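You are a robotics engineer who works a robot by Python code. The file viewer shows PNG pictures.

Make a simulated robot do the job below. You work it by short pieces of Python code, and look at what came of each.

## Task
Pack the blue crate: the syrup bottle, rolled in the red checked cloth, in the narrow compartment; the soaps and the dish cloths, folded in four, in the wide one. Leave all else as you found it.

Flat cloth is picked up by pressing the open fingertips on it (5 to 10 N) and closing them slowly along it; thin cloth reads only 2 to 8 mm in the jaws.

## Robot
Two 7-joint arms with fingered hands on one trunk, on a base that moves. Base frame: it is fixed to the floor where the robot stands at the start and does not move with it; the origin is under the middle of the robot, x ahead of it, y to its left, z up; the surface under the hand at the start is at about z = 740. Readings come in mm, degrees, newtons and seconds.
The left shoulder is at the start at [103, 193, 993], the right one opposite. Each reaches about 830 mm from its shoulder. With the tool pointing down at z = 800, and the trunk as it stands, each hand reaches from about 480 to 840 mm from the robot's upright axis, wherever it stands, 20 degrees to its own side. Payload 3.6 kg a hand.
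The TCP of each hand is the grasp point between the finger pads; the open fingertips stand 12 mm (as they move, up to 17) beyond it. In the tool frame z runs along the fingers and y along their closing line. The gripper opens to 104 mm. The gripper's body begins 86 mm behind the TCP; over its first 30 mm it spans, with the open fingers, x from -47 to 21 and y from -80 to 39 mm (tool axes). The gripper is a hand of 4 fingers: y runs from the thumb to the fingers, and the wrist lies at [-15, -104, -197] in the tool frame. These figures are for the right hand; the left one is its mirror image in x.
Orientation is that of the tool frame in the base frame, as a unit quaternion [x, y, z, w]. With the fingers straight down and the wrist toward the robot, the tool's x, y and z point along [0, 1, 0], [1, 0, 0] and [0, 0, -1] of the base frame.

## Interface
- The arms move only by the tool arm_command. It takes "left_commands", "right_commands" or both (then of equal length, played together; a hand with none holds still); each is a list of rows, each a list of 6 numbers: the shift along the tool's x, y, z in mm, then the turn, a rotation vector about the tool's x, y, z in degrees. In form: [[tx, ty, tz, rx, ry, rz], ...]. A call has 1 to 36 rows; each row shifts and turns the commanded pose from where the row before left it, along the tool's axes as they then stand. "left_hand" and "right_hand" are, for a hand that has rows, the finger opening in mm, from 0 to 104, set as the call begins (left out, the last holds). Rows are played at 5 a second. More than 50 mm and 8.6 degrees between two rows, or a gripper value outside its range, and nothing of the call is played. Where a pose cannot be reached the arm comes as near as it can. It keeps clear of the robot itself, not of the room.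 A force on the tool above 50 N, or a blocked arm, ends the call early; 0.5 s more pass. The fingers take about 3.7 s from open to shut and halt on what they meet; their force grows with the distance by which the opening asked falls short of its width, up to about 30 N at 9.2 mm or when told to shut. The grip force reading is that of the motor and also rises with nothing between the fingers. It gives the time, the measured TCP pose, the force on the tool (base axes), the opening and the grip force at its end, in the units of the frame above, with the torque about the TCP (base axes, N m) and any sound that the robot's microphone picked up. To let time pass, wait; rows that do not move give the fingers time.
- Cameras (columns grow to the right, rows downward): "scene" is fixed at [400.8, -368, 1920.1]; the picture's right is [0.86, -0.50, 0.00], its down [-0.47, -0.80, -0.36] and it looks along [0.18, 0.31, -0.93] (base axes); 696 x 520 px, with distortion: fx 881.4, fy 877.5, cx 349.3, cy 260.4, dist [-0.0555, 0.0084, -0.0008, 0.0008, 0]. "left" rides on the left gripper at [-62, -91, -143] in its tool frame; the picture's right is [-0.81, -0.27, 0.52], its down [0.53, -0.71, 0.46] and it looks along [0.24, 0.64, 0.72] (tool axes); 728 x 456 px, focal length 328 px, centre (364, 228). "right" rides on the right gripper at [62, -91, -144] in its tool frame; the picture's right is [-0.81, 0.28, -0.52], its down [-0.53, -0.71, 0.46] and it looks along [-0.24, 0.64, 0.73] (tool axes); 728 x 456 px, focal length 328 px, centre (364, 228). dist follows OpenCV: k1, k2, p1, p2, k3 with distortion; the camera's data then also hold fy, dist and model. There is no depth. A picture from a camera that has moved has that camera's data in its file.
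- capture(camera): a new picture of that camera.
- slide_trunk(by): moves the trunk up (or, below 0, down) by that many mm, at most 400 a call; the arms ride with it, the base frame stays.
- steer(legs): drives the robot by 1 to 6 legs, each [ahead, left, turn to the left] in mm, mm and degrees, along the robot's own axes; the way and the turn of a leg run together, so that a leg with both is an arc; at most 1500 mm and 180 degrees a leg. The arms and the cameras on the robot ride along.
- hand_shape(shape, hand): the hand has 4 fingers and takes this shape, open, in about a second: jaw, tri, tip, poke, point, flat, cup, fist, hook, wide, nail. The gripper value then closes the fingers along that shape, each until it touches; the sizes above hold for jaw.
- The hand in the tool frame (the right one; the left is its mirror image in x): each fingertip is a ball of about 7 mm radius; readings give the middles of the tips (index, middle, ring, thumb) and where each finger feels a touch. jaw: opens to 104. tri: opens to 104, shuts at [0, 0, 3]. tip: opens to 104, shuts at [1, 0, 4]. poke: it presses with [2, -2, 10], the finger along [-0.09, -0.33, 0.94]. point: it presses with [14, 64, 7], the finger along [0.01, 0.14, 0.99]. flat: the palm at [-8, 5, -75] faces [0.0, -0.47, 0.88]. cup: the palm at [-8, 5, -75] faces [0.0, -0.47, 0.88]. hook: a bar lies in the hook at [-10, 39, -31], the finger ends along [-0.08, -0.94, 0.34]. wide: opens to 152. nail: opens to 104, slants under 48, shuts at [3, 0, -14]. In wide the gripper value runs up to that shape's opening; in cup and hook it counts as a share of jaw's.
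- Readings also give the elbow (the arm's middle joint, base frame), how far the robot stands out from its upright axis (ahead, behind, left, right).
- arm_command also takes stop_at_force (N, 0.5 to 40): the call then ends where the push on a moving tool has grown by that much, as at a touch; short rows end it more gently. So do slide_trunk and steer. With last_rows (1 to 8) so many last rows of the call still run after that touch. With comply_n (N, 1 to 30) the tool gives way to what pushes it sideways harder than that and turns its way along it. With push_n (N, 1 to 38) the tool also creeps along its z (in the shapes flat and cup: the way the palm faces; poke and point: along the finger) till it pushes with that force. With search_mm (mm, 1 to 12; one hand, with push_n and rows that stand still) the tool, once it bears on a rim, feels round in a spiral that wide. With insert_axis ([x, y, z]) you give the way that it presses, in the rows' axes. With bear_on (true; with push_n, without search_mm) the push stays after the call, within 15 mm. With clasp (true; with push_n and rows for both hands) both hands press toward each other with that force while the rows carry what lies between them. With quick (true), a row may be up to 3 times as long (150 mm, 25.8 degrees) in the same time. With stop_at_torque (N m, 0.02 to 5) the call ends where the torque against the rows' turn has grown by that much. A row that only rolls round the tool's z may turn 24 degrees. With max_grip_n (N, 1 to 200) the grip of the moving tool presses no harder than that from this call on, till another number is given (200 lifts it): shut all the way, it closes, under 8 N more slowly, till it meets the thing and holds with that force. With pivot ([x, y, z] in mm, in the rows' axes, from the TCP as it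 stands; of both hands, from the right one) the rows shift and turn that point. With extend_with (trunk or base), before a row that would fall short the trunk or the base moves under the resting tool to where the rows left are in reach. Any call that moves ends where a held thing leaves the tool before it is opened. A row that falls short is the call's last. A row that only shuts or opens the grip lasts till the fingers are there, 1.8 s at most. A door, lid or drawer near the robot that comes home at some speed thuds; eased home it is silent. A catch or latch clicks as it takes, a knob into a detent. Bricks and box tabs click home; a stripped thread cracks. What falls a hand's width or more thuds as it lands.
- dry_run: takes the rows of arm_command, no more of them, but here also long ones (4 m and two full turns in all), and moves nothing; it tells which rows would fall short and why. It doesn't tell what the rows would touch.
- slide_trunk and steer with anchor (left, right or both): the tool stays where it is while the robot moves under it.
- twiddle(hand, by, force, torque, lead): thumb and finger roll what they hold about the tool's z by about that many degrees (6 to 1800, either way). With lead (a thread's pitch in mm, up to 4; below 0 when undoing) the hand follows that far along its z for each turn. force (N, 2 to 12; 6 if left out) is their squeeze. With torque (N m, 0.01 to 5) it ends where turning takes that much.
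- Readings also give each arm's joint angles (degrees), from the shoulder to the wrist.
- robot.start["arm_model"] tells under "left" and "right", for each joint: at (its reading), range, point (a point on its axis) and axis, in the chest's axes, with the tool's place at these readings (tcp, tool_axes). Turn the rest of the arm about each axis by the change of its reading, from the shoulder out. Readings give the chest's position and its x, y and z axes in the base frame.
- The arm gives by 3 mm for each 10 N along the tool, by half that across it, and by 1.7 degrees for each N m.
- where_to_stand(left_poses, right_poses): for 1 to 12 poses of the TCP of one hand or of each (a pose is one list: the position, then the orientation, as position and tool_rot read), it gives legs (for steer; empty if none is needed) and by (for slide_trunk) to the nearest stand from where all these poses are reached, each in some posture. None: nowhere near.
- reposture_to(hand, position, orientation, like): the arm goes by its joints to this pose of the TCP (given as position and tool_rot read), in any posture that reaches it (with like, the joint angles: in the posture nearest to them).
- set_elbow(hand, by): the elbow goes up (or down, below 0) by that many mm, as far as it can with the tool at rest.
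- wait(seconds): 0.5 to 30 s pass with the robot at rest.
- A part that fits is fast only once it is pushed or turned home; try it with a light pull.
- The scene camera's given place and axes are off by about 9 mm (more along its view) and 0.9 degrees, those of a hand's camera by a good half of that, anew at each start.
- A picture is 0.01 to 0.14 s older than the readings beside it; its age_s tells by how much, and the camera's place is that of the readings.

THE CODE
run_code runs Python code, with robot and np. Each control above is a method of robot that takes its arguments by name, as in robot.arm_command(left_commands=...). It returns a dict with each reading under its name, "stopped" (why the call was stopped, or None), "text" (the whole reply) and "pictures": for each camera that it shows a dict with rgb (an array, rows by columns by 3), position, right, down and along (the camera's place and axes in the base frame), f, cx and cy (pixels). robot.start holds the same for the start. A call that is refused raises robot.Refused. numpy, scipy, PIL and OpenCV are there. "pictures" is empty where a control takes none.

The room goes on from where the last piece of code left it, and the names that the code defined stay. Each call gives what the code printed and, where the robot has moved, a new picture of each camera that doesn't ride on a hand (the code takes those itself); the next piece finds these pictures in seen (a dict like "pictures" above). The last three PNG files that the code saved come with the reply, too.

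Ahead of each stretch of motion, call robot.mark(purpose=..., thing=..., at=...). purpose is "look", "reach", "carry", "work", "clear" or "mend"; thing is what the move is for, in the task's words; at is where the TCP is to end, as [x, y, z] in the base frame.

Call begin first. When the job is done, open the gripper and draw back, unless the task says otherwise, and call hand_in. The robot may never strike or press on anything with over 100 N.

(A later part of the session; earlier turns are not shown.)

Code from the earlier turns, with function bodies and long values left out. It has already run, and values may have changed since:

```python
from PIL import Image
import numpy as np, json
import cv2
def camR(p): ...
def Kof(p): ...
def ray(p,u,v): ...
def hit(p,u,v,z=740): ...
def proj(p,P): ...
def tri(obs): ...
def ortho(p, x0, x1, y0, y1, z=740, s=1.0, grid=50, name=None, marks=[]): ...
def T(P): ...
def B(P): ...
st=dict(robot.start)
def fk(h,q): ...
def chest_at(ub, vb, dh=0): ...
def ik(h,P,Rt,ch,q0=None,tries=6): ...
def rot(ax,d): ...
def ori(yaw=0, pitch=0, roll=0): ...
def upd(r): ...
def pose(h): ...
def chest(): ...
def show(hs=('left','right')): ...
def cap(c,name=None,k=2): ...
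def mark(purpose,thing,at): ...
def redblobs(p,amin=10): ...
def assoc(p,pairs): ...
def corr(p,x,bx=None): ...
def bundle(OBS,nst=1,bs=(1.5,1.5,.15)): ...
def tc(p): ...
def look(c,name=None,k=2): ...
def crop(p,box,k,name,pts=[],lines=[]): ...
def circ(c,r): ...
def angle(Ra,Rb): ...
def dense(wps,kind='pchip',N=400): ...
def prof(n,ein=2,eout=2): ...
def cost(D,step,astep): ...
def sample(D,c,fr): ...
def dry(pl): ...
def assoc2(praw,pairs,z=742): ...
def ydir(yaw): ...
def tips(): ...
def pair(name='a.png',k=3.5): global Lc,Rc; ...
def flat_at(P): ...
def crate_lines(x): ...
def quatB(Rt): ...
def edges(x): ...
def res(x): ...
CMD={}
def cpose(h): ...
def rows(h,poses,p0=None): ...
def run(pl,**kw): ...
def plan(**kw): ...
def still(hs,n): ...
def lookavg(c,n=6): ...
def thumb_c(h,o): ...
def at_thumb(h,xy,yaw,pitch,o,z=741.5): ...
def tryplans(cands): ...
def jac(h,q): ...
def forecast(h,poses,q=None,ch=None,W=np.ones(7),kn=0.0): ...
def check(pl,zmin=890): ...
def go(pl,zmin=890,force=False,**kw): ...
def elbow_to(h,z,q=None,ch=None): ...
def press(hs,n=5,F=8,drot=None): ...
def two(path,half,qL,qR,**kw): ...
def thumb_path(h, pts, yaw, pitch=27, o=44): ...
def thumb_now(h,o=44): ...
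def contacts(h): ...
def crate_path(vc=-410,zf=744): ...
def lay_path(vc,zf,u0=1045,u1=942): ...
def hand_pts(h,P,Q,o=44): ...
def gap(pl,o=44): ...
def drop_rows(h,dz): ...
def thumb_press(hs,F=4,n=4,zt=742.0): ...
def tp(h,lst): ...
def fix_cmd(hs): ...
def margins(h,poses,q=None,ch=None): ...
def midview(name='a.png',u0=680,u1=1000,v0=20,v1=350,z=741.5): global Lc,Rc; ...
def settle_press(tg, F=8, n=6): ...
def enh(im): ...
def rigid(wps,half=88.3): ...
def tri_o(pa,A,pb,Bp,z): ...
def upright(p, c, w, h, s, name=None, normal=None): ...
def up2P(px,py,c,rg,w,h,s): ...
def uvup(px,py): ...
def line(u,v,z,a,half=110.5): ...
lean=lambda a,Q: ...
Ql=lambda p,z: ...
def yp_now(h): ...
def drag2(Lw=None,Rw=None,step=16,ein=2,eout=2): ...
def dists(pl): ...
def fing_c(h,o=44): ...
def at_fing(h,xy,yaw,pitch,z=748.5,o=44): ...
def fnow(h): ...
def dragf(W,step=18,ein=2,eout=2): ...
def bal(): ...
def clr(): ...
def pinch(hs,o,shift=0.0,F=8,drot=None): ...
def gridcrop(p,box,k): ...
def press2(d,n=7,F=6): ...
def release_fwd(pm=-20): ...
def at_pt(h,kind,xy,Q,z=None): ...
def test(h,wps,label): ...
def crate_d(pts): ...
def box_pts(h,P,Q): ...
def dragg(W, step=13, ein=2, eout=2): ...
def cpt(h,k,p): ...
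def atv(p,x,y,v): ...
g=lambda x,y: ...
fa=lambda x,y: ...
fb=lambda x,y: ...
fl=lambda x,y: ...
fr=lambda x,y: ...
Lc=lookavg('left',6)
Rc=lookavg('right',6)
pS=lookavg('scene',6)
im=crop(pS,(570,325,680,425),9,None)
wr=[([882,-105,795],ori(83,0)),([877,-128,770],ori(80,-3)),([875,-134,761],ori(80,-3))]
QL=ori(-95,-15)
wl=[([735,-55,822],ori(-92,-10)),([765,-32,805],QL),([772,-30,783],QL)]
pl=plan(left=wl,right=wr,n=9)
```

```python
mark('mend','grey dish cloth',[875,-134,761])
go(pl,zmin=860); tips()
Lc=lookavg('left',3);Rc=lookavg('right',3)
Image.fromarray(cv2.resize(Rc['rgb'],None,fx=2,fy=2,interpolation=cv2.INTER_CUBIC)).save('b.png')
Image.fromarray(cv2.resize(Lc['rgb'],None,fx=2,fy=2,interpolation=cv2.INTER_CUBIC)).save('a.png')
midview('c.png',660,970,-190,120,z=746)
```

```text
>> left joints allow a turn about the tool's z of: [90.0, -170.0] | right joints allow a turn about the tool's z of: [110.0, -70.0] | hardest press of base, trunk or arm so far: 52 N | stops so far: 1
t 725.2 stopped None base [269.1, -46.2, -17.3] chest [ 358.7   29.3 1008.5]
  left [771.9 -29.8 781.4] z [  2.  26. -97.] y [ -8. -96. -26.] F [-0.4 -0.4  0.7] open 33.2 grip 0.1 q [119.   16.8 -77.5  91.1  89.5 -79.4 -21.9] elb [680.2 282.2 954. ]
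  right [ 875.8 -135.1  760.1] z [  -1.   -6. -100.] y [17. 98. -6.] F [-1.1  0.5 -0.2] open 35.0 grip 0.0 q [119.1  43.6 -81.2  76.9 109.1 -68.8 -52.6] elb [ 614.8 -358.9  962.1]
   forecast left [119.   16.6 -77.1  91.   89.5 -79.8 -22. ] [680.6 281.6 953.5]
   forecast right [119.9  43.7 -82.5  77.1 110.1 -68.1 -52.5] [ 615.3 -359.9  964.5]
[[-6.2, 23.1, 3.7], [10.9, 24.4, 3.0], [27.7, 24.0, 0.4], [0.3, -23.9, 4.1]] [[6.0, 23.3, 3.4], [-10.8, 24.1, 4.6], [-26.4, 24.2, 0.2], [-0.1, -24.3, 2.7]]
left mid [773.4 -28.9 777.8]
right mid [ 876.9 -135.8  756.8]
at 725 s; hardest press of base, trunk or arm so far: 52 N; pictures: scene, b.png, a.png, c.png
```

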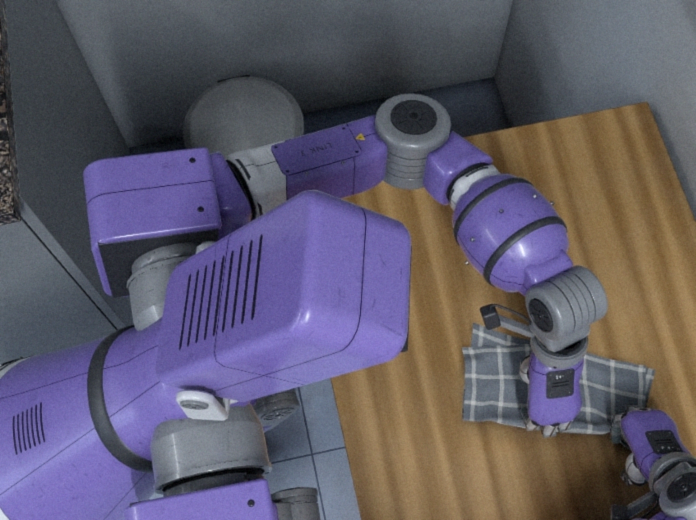

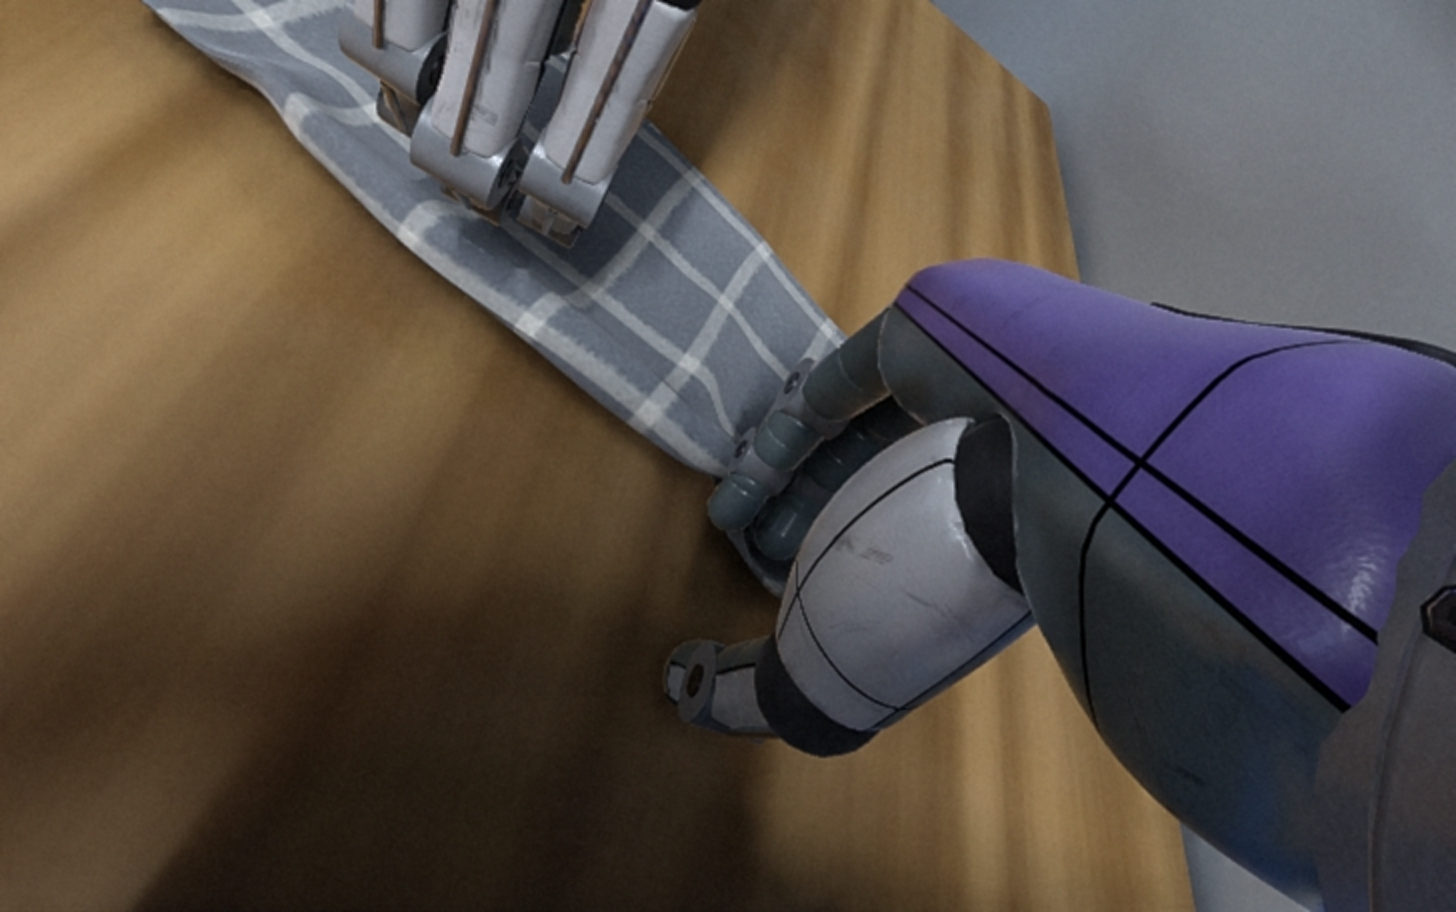

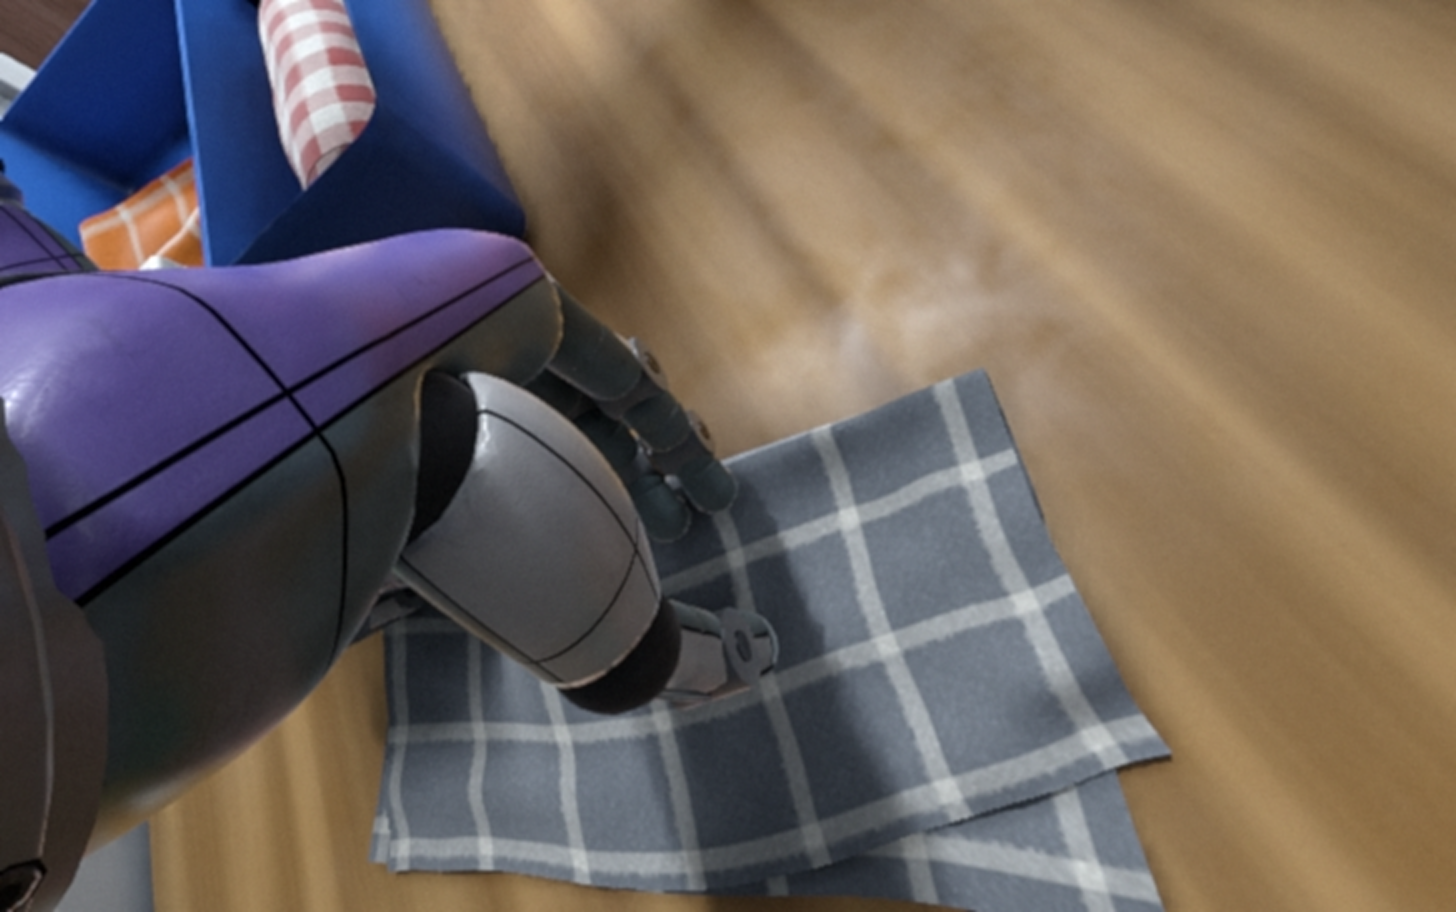

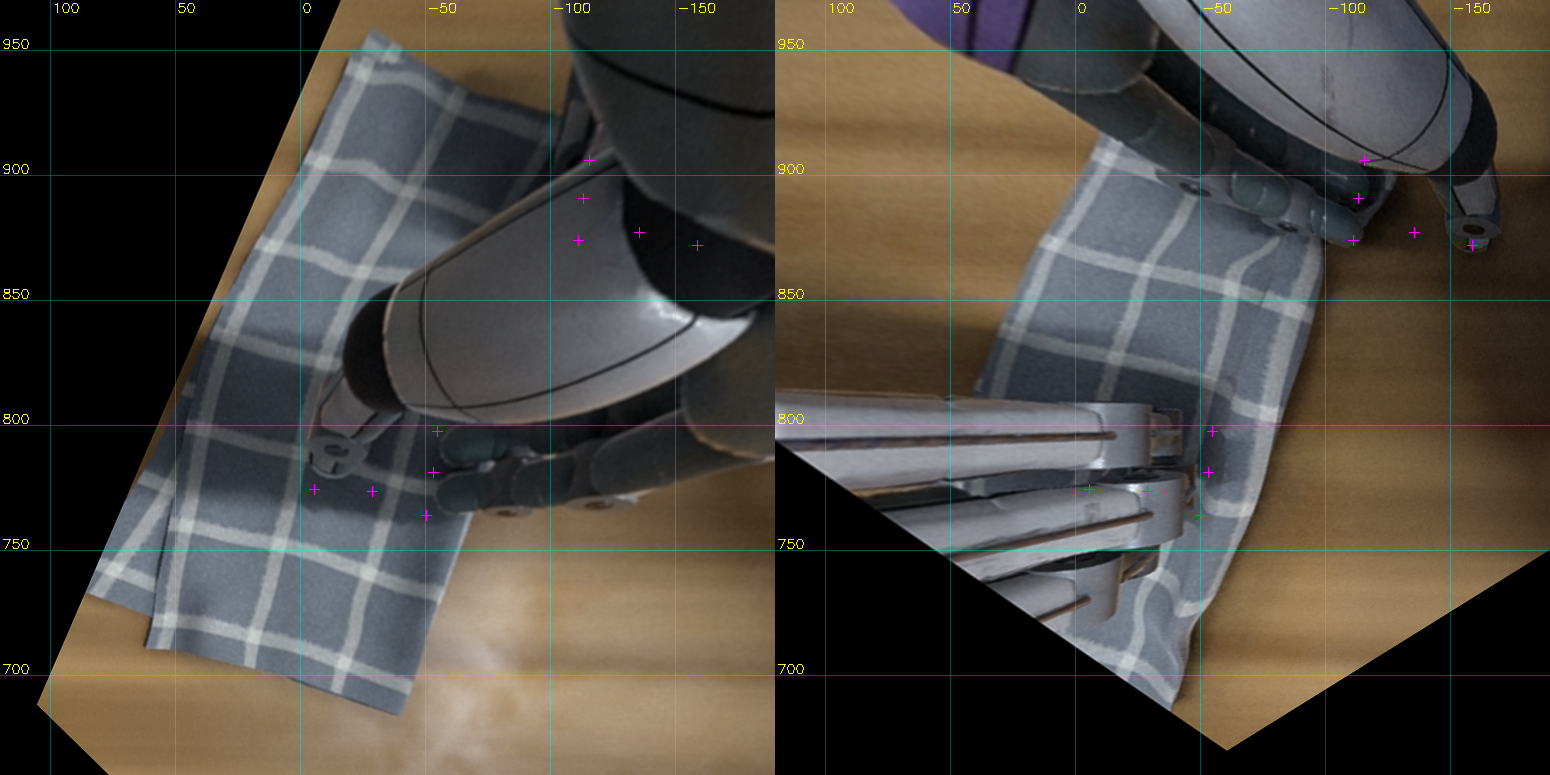

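```python
mark('mend','grey dish cloth',[772,-24,759])
r=upd(robot.arm_command(left_commands=[[0,0,7,0,0,0],[0,0,7,0,0,0]]+[[0]*6]*4,push_n=7)); CMD.pop('left',None); show(['left']); tips(); bal()
Rc=lookavg('right',3); crop(Rc,(100,0,440,330),3,'b.png');
```

```text
t 726.7 stopped None base [269.1, -46.2, -17.3] chest [ 358.6   29.2 1008.5]
  left [772.4 -23.3 758.6] z [  2.  25. -97.] y [ -8. -96. -25.] F [-0.4 -1.   2.9] open 33.4 grip 0.3 q [116.5  18.  -78.3  91.7  87.6 -77.7 -23. ] elb [676.9 289.6 940. ]
[[-6.2, 23.1, 3.7], [10.5, 23.3, 2.9], [27.7, 24.0, 0.4], [0.3, -23.9, 4.1]] [[6.0, 23.3, 3.4], [-10.8, 24.1, 4.6], [-26.4, 24.2, 0.2], [-0.1, -24.3, 2.7]]
left centre of push along y: -4.9 Fz -3.1 None 33.4
right centre of push along y: 120.6 Fz 0.2 None 35.0
at 727 s; hardest press of base, trunk or arm so far: 52 N; pictures: scene, b.png
```

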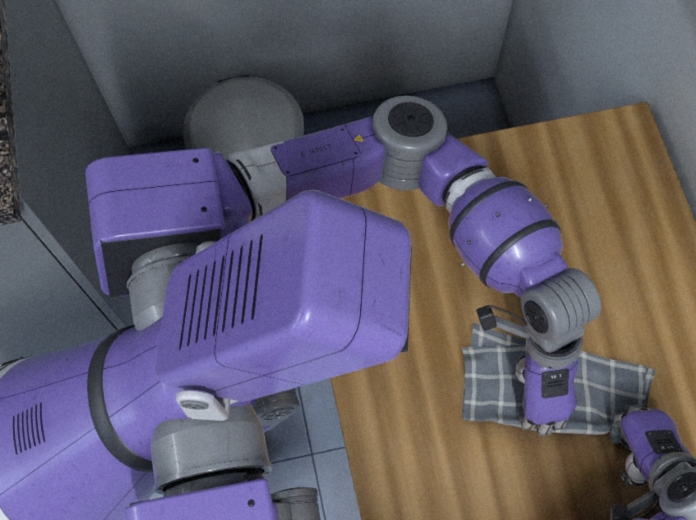

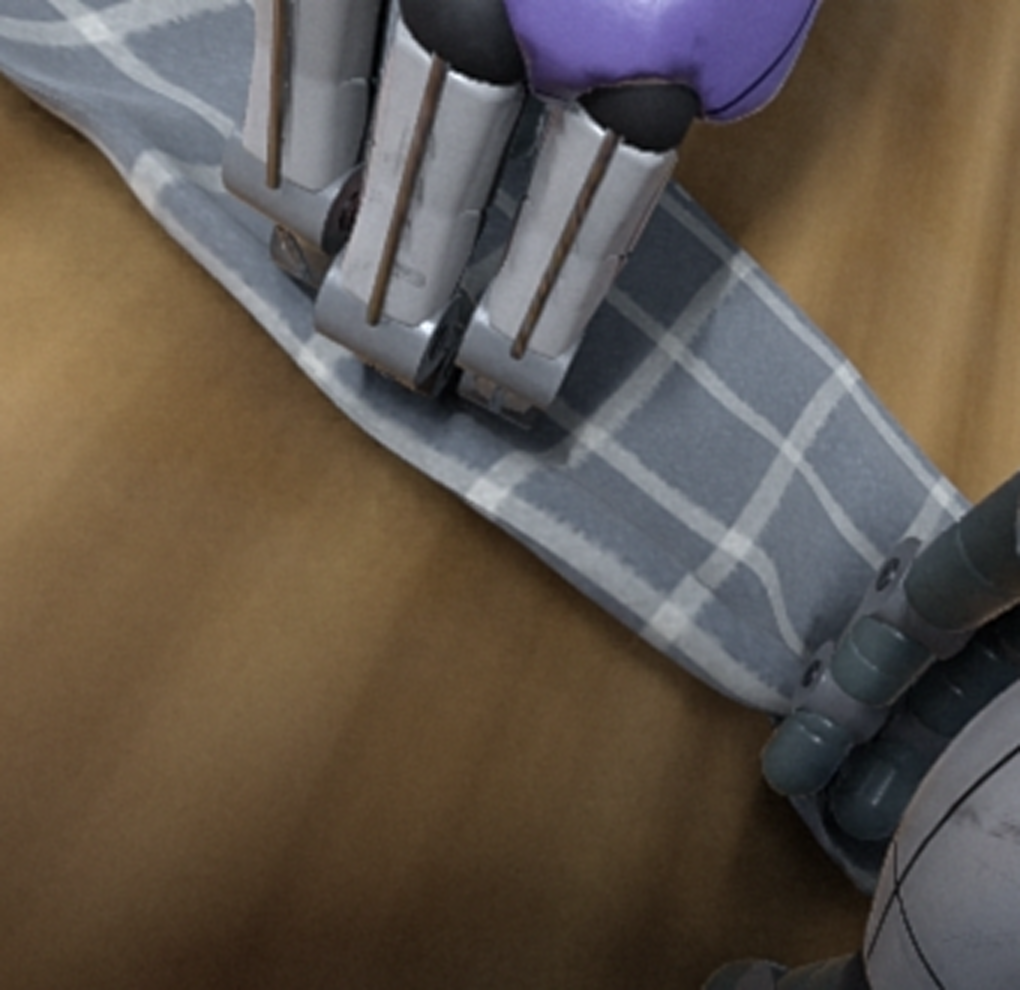

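```python
r=upd(robot.arm_command(left_commands=[[0]*6]*3,push_n=8,bear_on=True)); show(['left'])
CMD.clear()
mark('mend','grey dish cloth',[905,-135,782])
pl=plan(right=[([890,-136,768],ori(80,-1)),([905,-135,782],ori(80,2))],n=5)
go(pl,zmin=860,stop_at_force=5); tips(); show(['left'])
Rc=lookavg('right',3); crop(Rc,(100,60,460,380),3,'b.png');
```

```text
t 727.5 stopped None base [269.1, -46.2, -17.3] chest [ 358.4   29.2 1008.5]
  left [772.3 -23.8 758.2] z [  2.  25. -97.] y [ -8. -96. -25.] F [-0.7 -2.   7.4] open 33.1 grip 0.1 q [116.3  18.1 -78.2  91.8  87.6 -77.5 -23.2] elb [676.9 289.6 939. ]
>> left_still pressing with: 8 | right joints allow a turn about the tool's z of: [210.0, -40.0] | hardest press of base, trunk or arm so far: 52 N | stops so far: 1
t 729.8 stopped None base [269.1, -46.1, -17.3] chest [ 358.2   29.3 1009.4]
  right [ 905.6 -135.   782. ] z [   1.    3. -100.] y [17. 98.  3.] F [-1.1  0.4 -0.3] open 35.0 grip 0.1 q [119.9  39.6 -78.8  66.  114.4 -71.2 -59.5] elb [ 628.5 -342.2  966. ]
   forecast right [119.5  39.8 -77.9  66.2 114.2 -71.6 -59.5] [ 627.6 -343.   963.4]
[[-6.2, 21.9, 4.6], [10.5, 23.3, 2.9], [27.7, 24.0, 0.4], [0.3, -23.9, 4.1]] [[6.0, 23.3, 3.4], [-10.8, 24.1, 4.6], [-26.4, 24.2, 0.2], [-0.1, -24.3, 2.7]]
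t 729.8 stopped None base [269.1, -46.1, -17.3] chest [ 358.2   29.3 1009.4]
  left [772.6 -23.4 758.1] z [  2.  25. -97.] y [ -8. -96. -25.] F [-0.4 -0.7  8.3] open 33.6 grip 0.2 q [116.2  18.1 -78.2  91.7  87.5 -77.4 -23.3] elb [676.  289.3 940. ]
at 730 s; hardest press of base, trunk or arm so far: 52 N; pictures: scene, b.png
```

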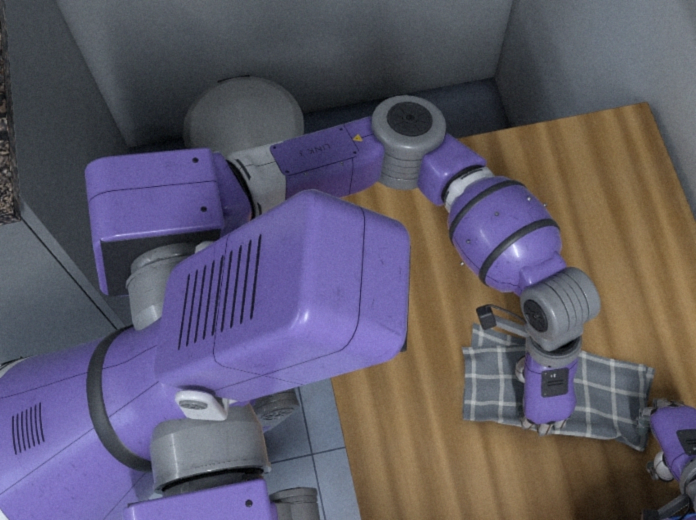

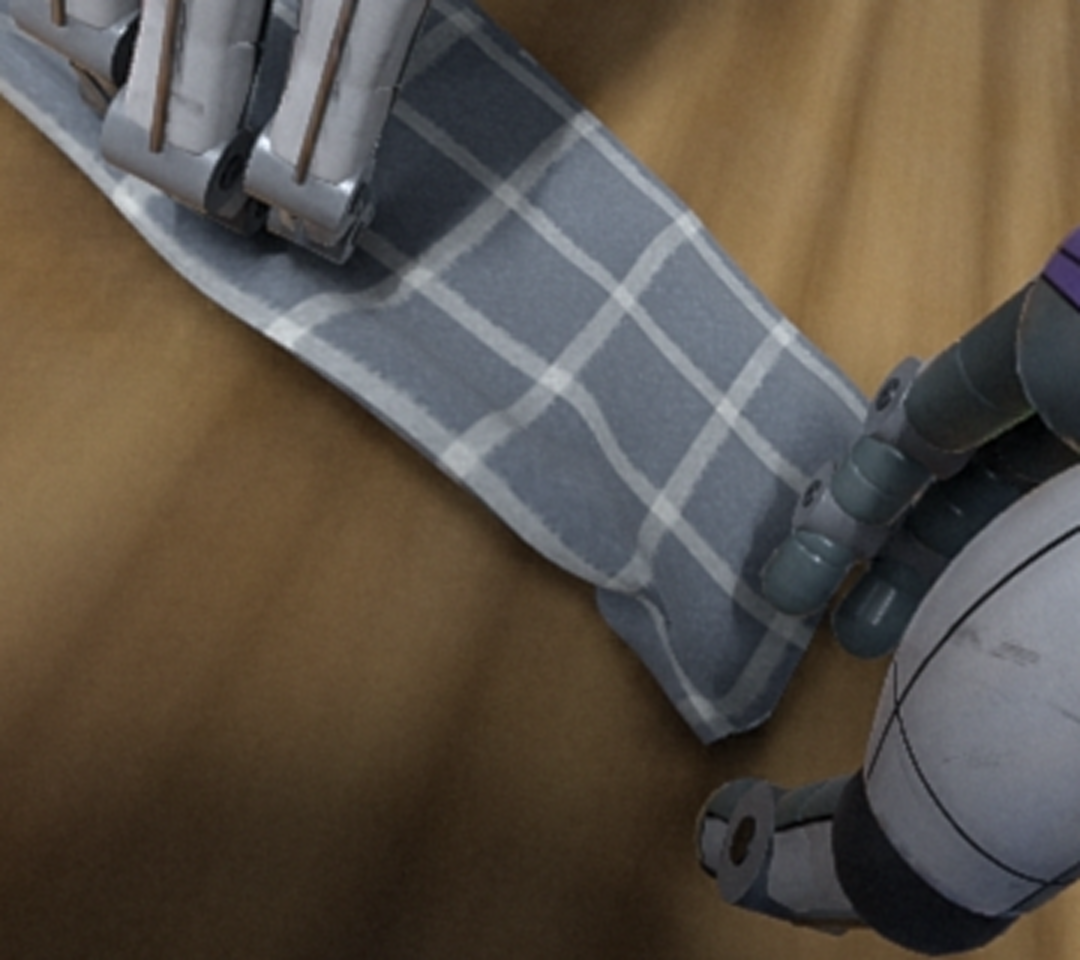

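```python
fix_cmd(['left'])
mark('reach','grey dish cloth',[880,-135,850])
pl=plan(left=[([772,-26,785],ori(-95,-13)),([795,50,865],ori(-89,-3)),([850,230,925],ori(-76,17))],
        right=[([905,-135,798],ori(76,2)),([897,-135,835],ori(56,0)),([875,-130,850],ori(20,0))],step=30)
print(len(pl['left']),gap(pl,34),[round(crate_d(box_pts('right',*p))) for p in pl['right']])
go(pl,zmin=860,rh=36)
pS=lookavg('scene',4); ortho(pS,650,990,-170,130,746,3,name='c.png');
Lc=lookavg('left',4); crop(Lc,(340,60,620,300),4,'a.png');
```

```text
14 [112, 115, 116, 118, 125, 139, 157, 179, 205, 231, 260, 288, 306, 313] [39, 43, 50, 58, 65, 70, 73, 77, 81, 84, 88, 85, 83, 82]
>> left joints allow a turn about the tool's z of: [60.0, -230.0] | right joints allow a turn about the tool's z of: [160.0, -120.0] | hardest press of base, trunk or arm so far: 52 N | stops so far: 1
t 733.0 stopped None base [269.1, -46.2, -17.3] chest [ 358.6   29.3 1008.9]
  left [850.6 229.4 926.1] z [  7. -27. -96.] y [ 23. -93.  28.] F [-0.4  0.1 -0.7] open 34.2 grip 0.1 q [113.1  54.1 -49.3  83.1 117.  -80.5 -46.4] elb [576.8 459.7 963. ]
  right [ 875.8 -129.9  849.8] z [  -0.    0. -100.] y [94. 34. -0.] F [-0.8  0.5 -0.3] open 36.5 grip 0.0 q [135.8  51.6 -90.9 104.6  74.7 -63.1  37.3] elb [ 586.1 -391.7 1025. ]
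   forecast left [112.9  54.6 -49.8  83.1 117.9 -79.7 -47. ] [574.1 461.6 962.9]
   forecast right [135.2  51.6 -90.2 104.8  74.2 -63.4  37.3] [ 585.8 -391.4 1024. ]
at 733 s; hardest press of base, trunk or arm so far: 52 N; pictures: scene, c.png, a.png
```

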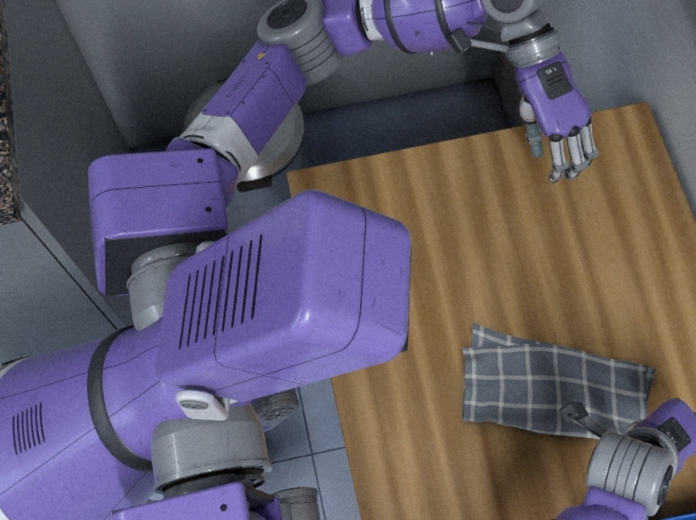

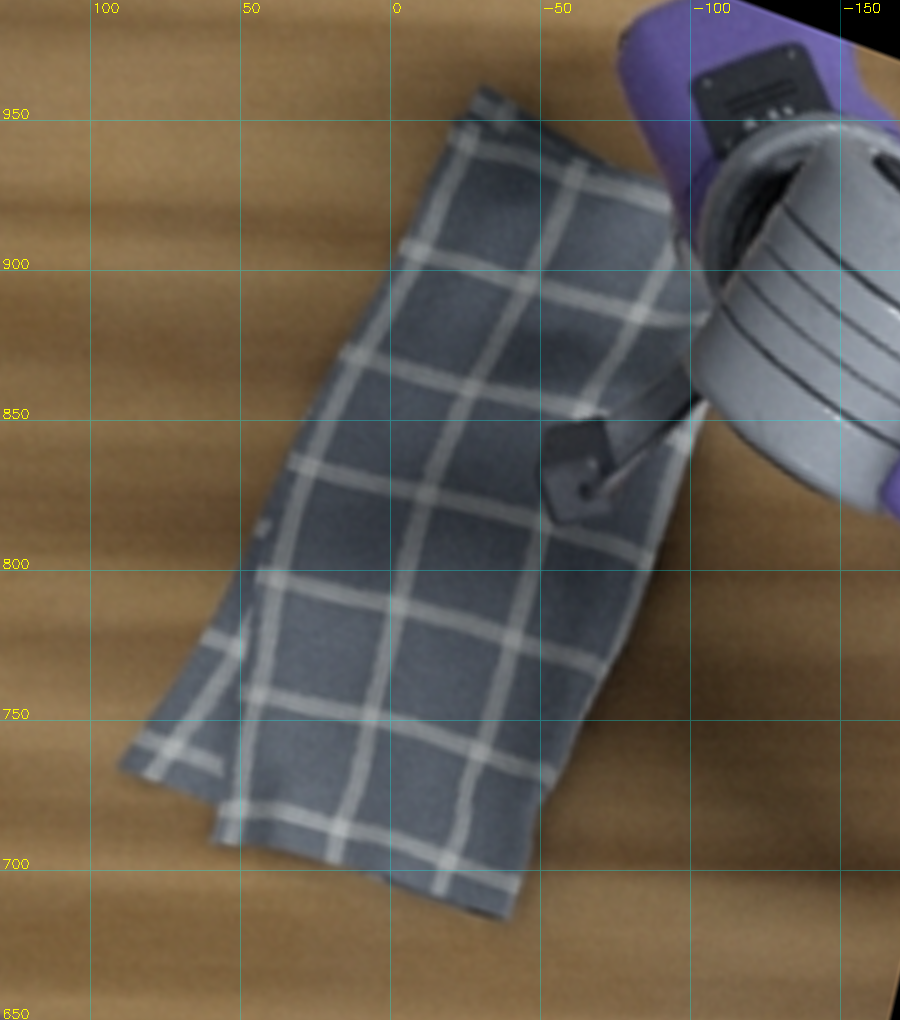

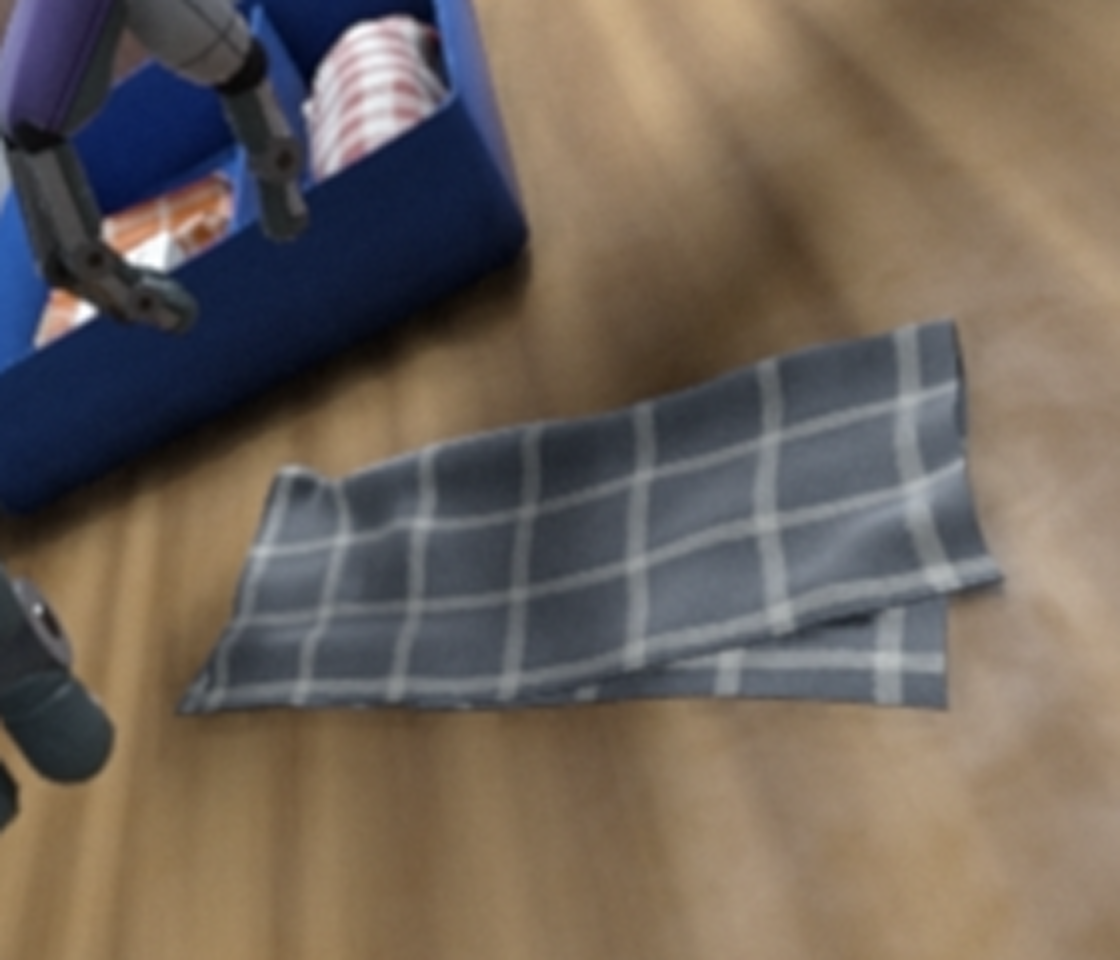

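```python
mark('reach','grey dish cloth',[818,-26,768])
pl=plan(right=[([835,-60,825],ori(-8,0)),([820,-29,790],ori(-16,0)),([818,-26,768],ori(-17,0))],step=22)
print(check(pl,860))
go(pl,zmin=860); tips()
pR=lookavg('right',3); P,Q=pose('right')
ortho(pR,700,960,-130,90,746,4,name='a.png',marks=[P[:2]]+[(P+Q@np.array(t))[:2] for t in st['right_fingertips']]);
```

```text
{'right': (array([130.2,  29. , -98.3, 114.3,  52.6, -91.1, 103.8]), array([ 658.8, -291.6, 1002.8]), array([713.6,  -9.9, 965.3]))}
>> right joints allow a turn about the tool's z of: [90.0, -240.0] | hardest press of base, trunk or arm so far: 52 N | stops so far: 1
t 735.4 stopped None base [269.1, -46.2, -17.3] chest [ 358.4   29.3 1009.6]
  right [818.9 -25.8 767.5] z [  -0.   -0. -100.] y [ 96. -29.  -0.] F [-0.8  0.5 -0.2] open 36.5 grip 0.0 q [130.4  28.8 -98.7 113.8  52.9 -90.7 103.9] elb [ 658.9 -291.1 1005. ]
   forecast right [130.2  29.  -98.3 114.3  52.6 -91.1 103.8] [ 658.8 -291.6 1002.8]
[[-5.5, 23.3, 4.4], [10.5, 23.3, 2.9], [27.7, 24.0, 0.4], [0.3, -23.9, 4.1]] [[5.4, 24.7, 4.0], [-11.2, 24.8, 3.6], [-26.4, 25.2, -0.4], [0.3, -26.6, 3.0]]
at 735 s; hardest press of base, trunk or arm so far: 52 N; pictures: scene, a.png
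```

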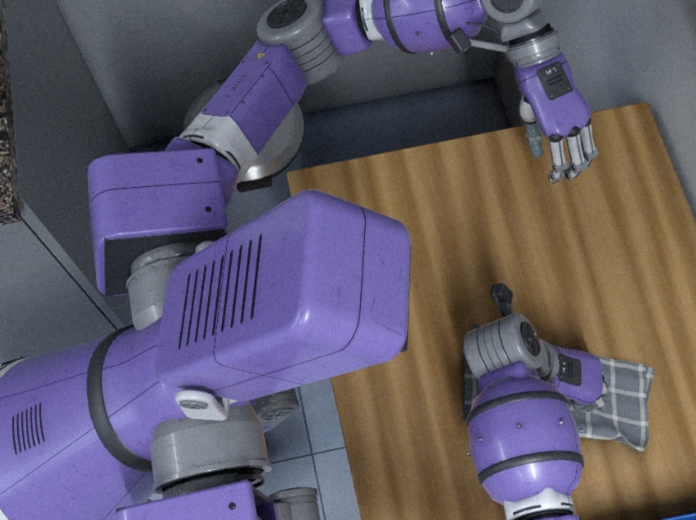

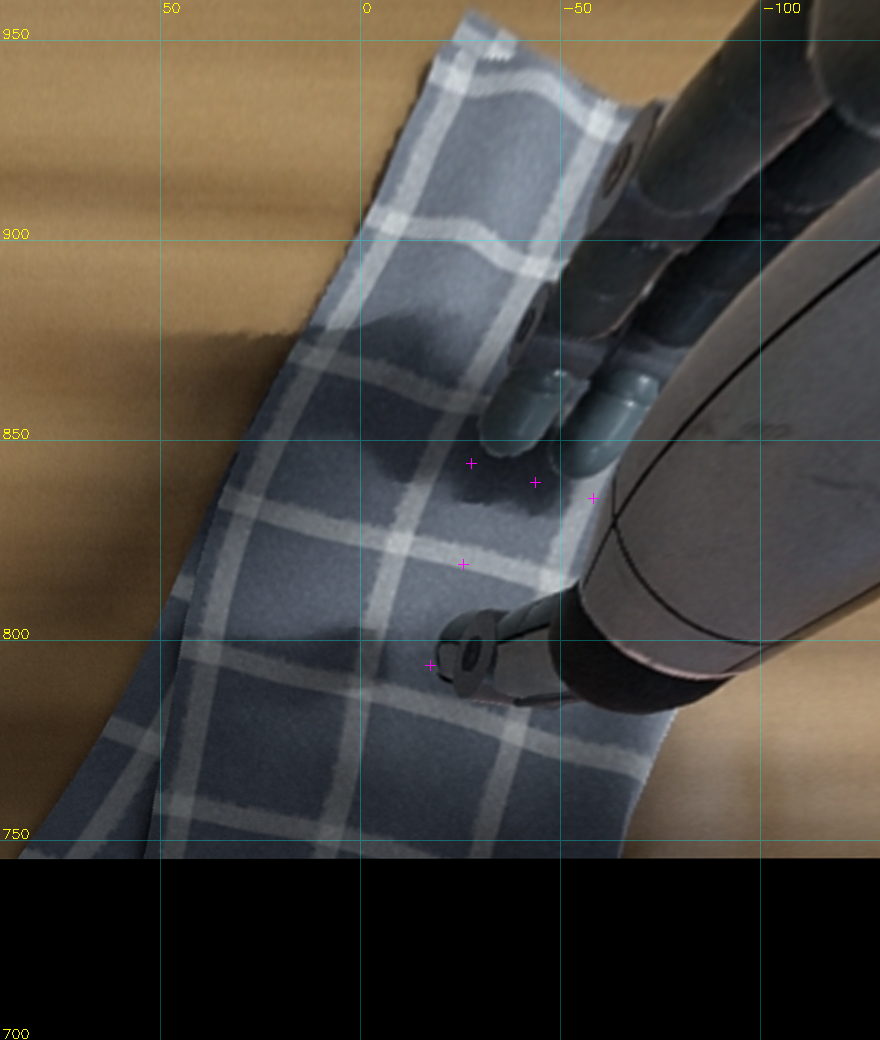

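```python
mark('work','grey dish cloth',[819,-24,753])
press2({'right':[2,0,6,0.3]},n=7,F=8);
```

```text
t 737.1 stopped None base [269.1, -46.2, -17.3] chest [ 357.9   29.2 1009.6]
  right [819.9 -23.4 753. ] z [  -0.    0. -100.] y [ 96. -30.  -0.] F [-1.8 -0.7  8.6] open 35.7 grip 0.1 q [128.5  28.3 -99.4 113.   50.8 -90.  104.6] elb [ 659.9 -287.6  995. ]
[[-5.5, 23.3, 4.4], [10.5, 23.3, 2.9], [27.7, 24.0, 0.4], [0.3, -23.9, 4.1]] [[6.1, 23.5, 4.2], [-11.5, 24.0, 3.6], [-26.4, 25.2, -0.4], [0.3, -26.6, 3.0]]
left centre of push along y: -317.8 Fz 0.3 None 34.2
right centre of push along y: 39.4 Fz -8.6 None 35.7
at 737 s; hardest press of base, trunk or arm so far: 52 N; pictures: scene
```

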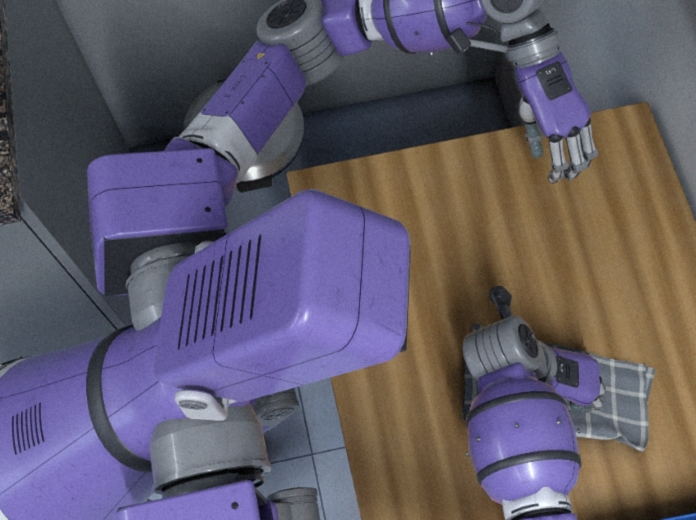

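```python
press2({'right':[0,0,0,-0.9]},n=3,F=8);
```

```text
t 737.9 stopped None base [269.1, -46.2, -17.3] chest [ 357.9   29.2 1009.7]
  right [819.  -23.  753.4] z [   1.   -1. -100.] y [ 96. -30.   1.] F [-1.9 -0.5  9. ] open 33.6 grip 0.0 q [128.6  27.9 -99.6 113.3  50.3 -90.6 104.9] elb [ 661.5 -286.1  995. ]
[[-5.5, 23.3, 4.4], [10.5, 23.3, 2.9], [27.7, 24.0, 0.4], [0.3, -23.9, 4.1]] [[7.4, 25.9, 3.8], [-10.3, 25.1, 4.3], [-26.4, 25.2, -0.4], [0.8, -25.4, 2.6]]
left centre of push along y: -243.4 Fz 0.4 None 34.2
right centre of push along y: -5.8 Fz -9.0 None 33.6
at 738 s; hardest press of base, trunk or arm so far: 52 N; pictures: scene
```

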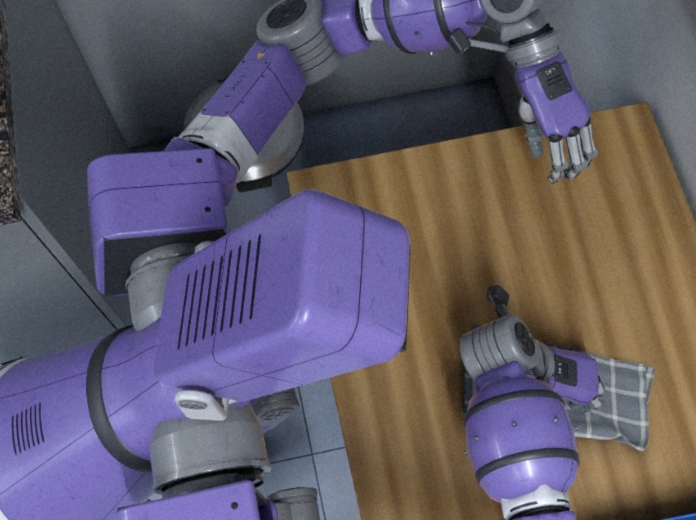

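```python
import inspect
show()
print(CMD)
```

```text
t 737.9 stopped None base [269.1, -46.2, -17.3] chest [ 357.9   29.2 1009.7]
  left [849.9 229.  926.7] z [  7. -27. -96.] y [ 23. -93.  28.] F [-0.2  0.4 -0.5] open 34.2 grip 0.1 q [113.   54.  -49.3  83.2 116.9 -80.4 -46.4] elb [576.8 459.7 963. ]
  right [819.  -23.  753.4] z [   1.   -1. -100.] y [ 96. -30.   1.] F [-1.9 -0.5  9. ] open 33.6 grip 0.0 q [128.6  27.9 -99.6 113.3  50.3 -90.6 104.9] elb [ 661.5 -286.1  995. ]
{'left': (array([850., 230., 925.]), array([[ 1. ,  0.2,  0.1],
       [ 0.2, -0.9, -0.3],
       [ 0. ,  0.3, -1. ]]))}
at 738 s; hardest press of base, trunk or arm so far: 52 N; pictures: none, as the robot has not moved
```

```python
mark('work','grey dish cloth',(819,-23,753))
r=pinch(['right'],34,F=8,drot={'right':0.05})
pR=look('right','r.png'); pL=look('left','l.png')
```

```text
t 741.7 stopped None base [269.1, -46.2, -17.3] chest [ 357.9   29.2 1009.6]
  right [819.7 -23.3 753.6] z [   1.   -0. -100.] y [ 96. -30.   1.] F [-2.4 -0.5  8. ] open 0.0 grip 30.9 q [128.5  28.  -99.5 113.3  50.1 -90.6 104.9] elb [ 660.6 -286.4  995. ]
[[-5.5, 23.3, 4.4], [10.5, 23.3, 2.9], [27.7, 24.0, 0.4], [0.3, -23.9, 4.1]] [[6.3, 3.3, 4.8], [-6.1, 5.1, 4.1], [-27.7, 0.4, 0.0], [0.5, -11.3, 4.1]]
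at 742 s; hardest press of base, trunk or arm so far: 52 N; pictures: scene, r.png, l.png
```

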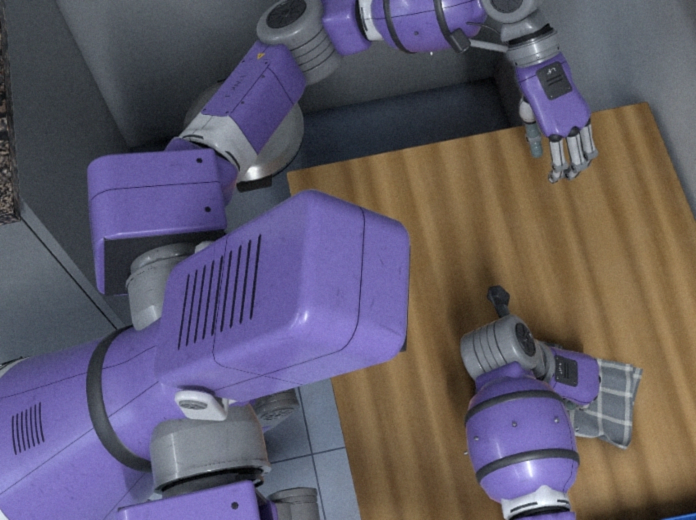

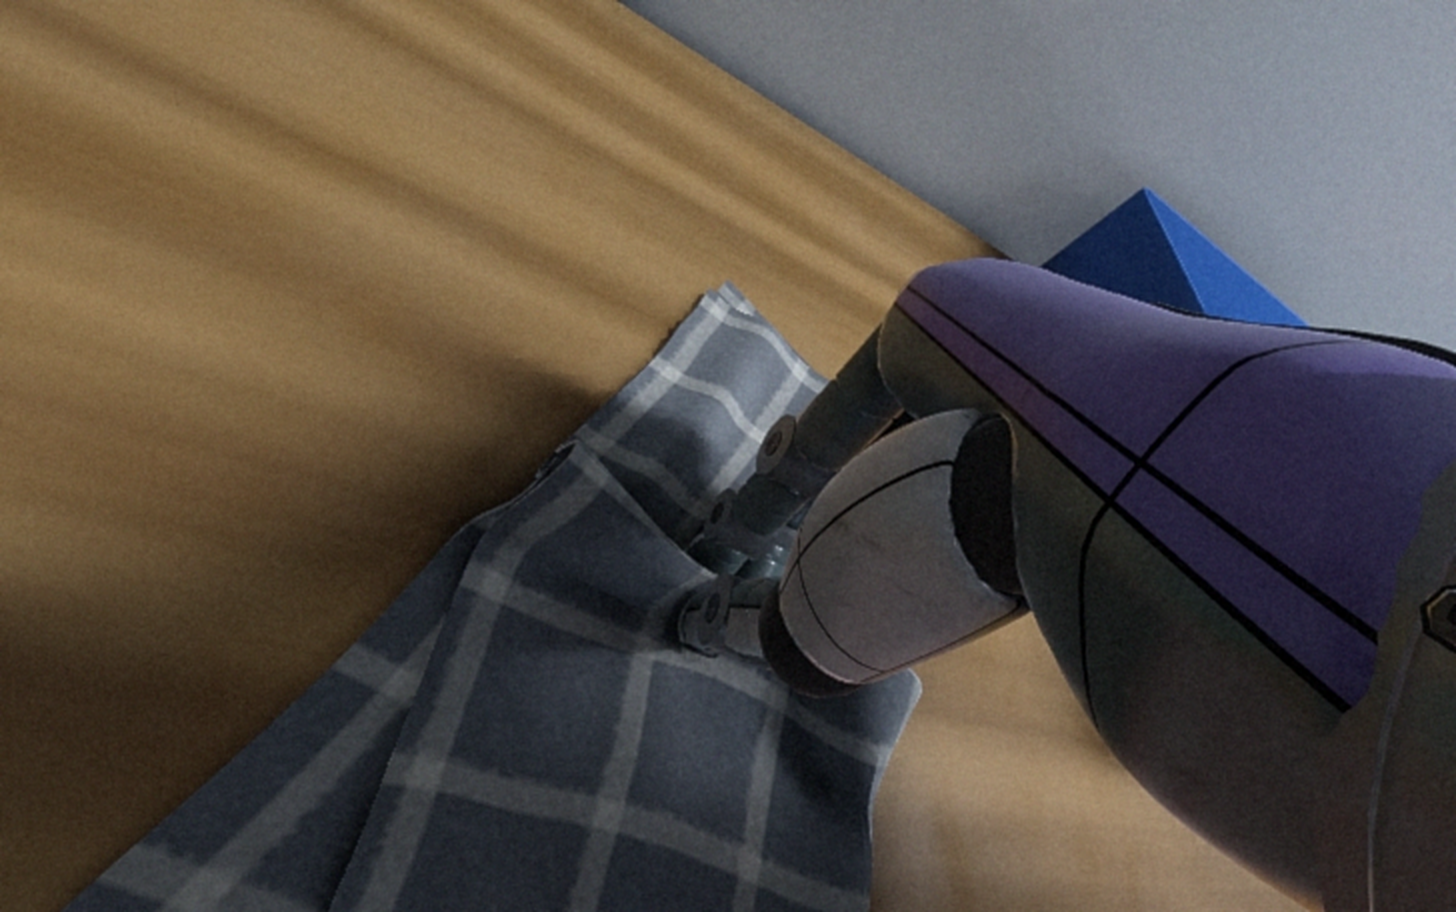

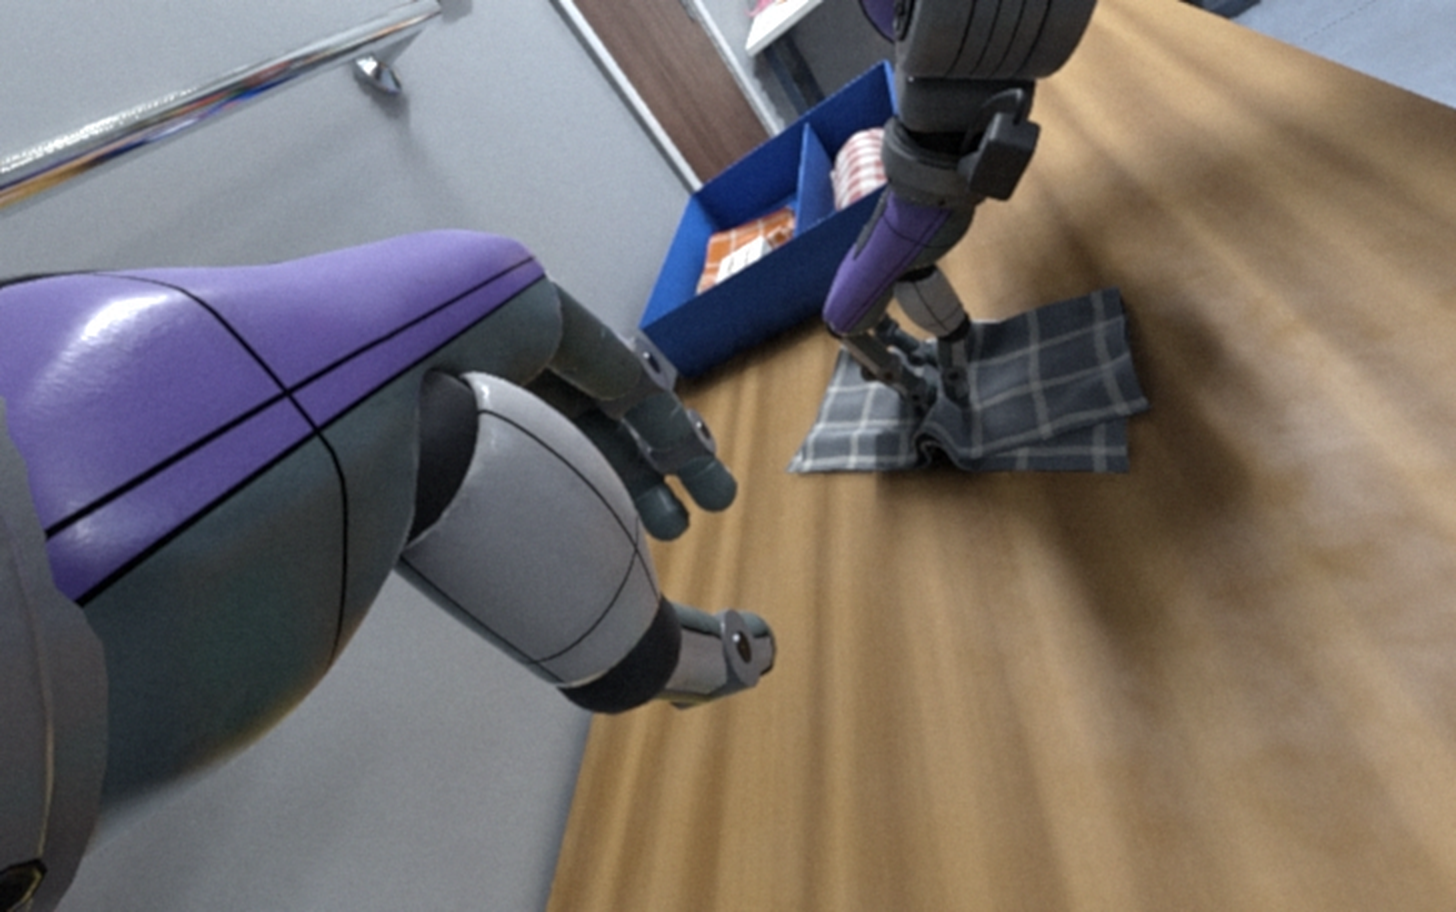

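```python
fix_cmd(['right'])
mark('carry','grey dish cloth',(826,-40,915))
pl=plan(right=[((820,-24,800),ori(-17,0)),((822,-30,870),ori(-13,0)),((826,-40,915),ori(-7,0))],step=13,ein=3,eout=2)
r=go(pl,860); show(['right']); tips()
pR=look('right','r.png'); pL=look('left','l.png')
```

```text
>> right joints allow a turn about the tool's z of: [130.0, -160.0] | hardest press of base, trunk or arm so far: 52 N | stops so far: 1
t 745.3 stopped None base [269.1, -46.2, -17.3] chest [ 357.8   29.3 1012.4]
  right [826.2 -40.9 913.8] z [  -0.   -0. -100.] y [ 99. -12.  -0.] F [-0.7  0.4 -0.6] open 0.0 grip 29.6 q [142.2  34.2 -85.9 111.7  68.7 -92.8  82.4] elb [ 636.4 -316.8 1070. ]
   forecast right [143.4  34.1 -86.5 111.5  69.5 -92.4  82.5] [ 635.7 -316.  1071.8]
t 745.3 stopped None base [269.1, -46.2, -17.3] chest [ 357.8   29.3 1012.4]
  right [826.2 -40.9 913.8] z [  -0.   -0. -100.] y [ 99. -12.  -0.] F [-0.7  0.4 -0.6] open 0.0 grip 29.6 q [142.2  34.2 -85.9 111.7  68.7 -92.8  82.4] elb [ 636.4 -316.8 1070. ]
[[-5.5, 23.3, 4.4], [10.5, 23.3, 2.9], [27.7, 24.0, 0.4], [0.3, -23.9, 4.1]] [[6.9, 4.8, 4.6], [-6.1, 5.1, 4.1], [-27.7, 0.4, 0.0], [0.5, -11.3, 4.1]]
at 746 s; hardest press of base, trunk or arm so far: 52 N; pictures: scene, r.png, l.png
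```

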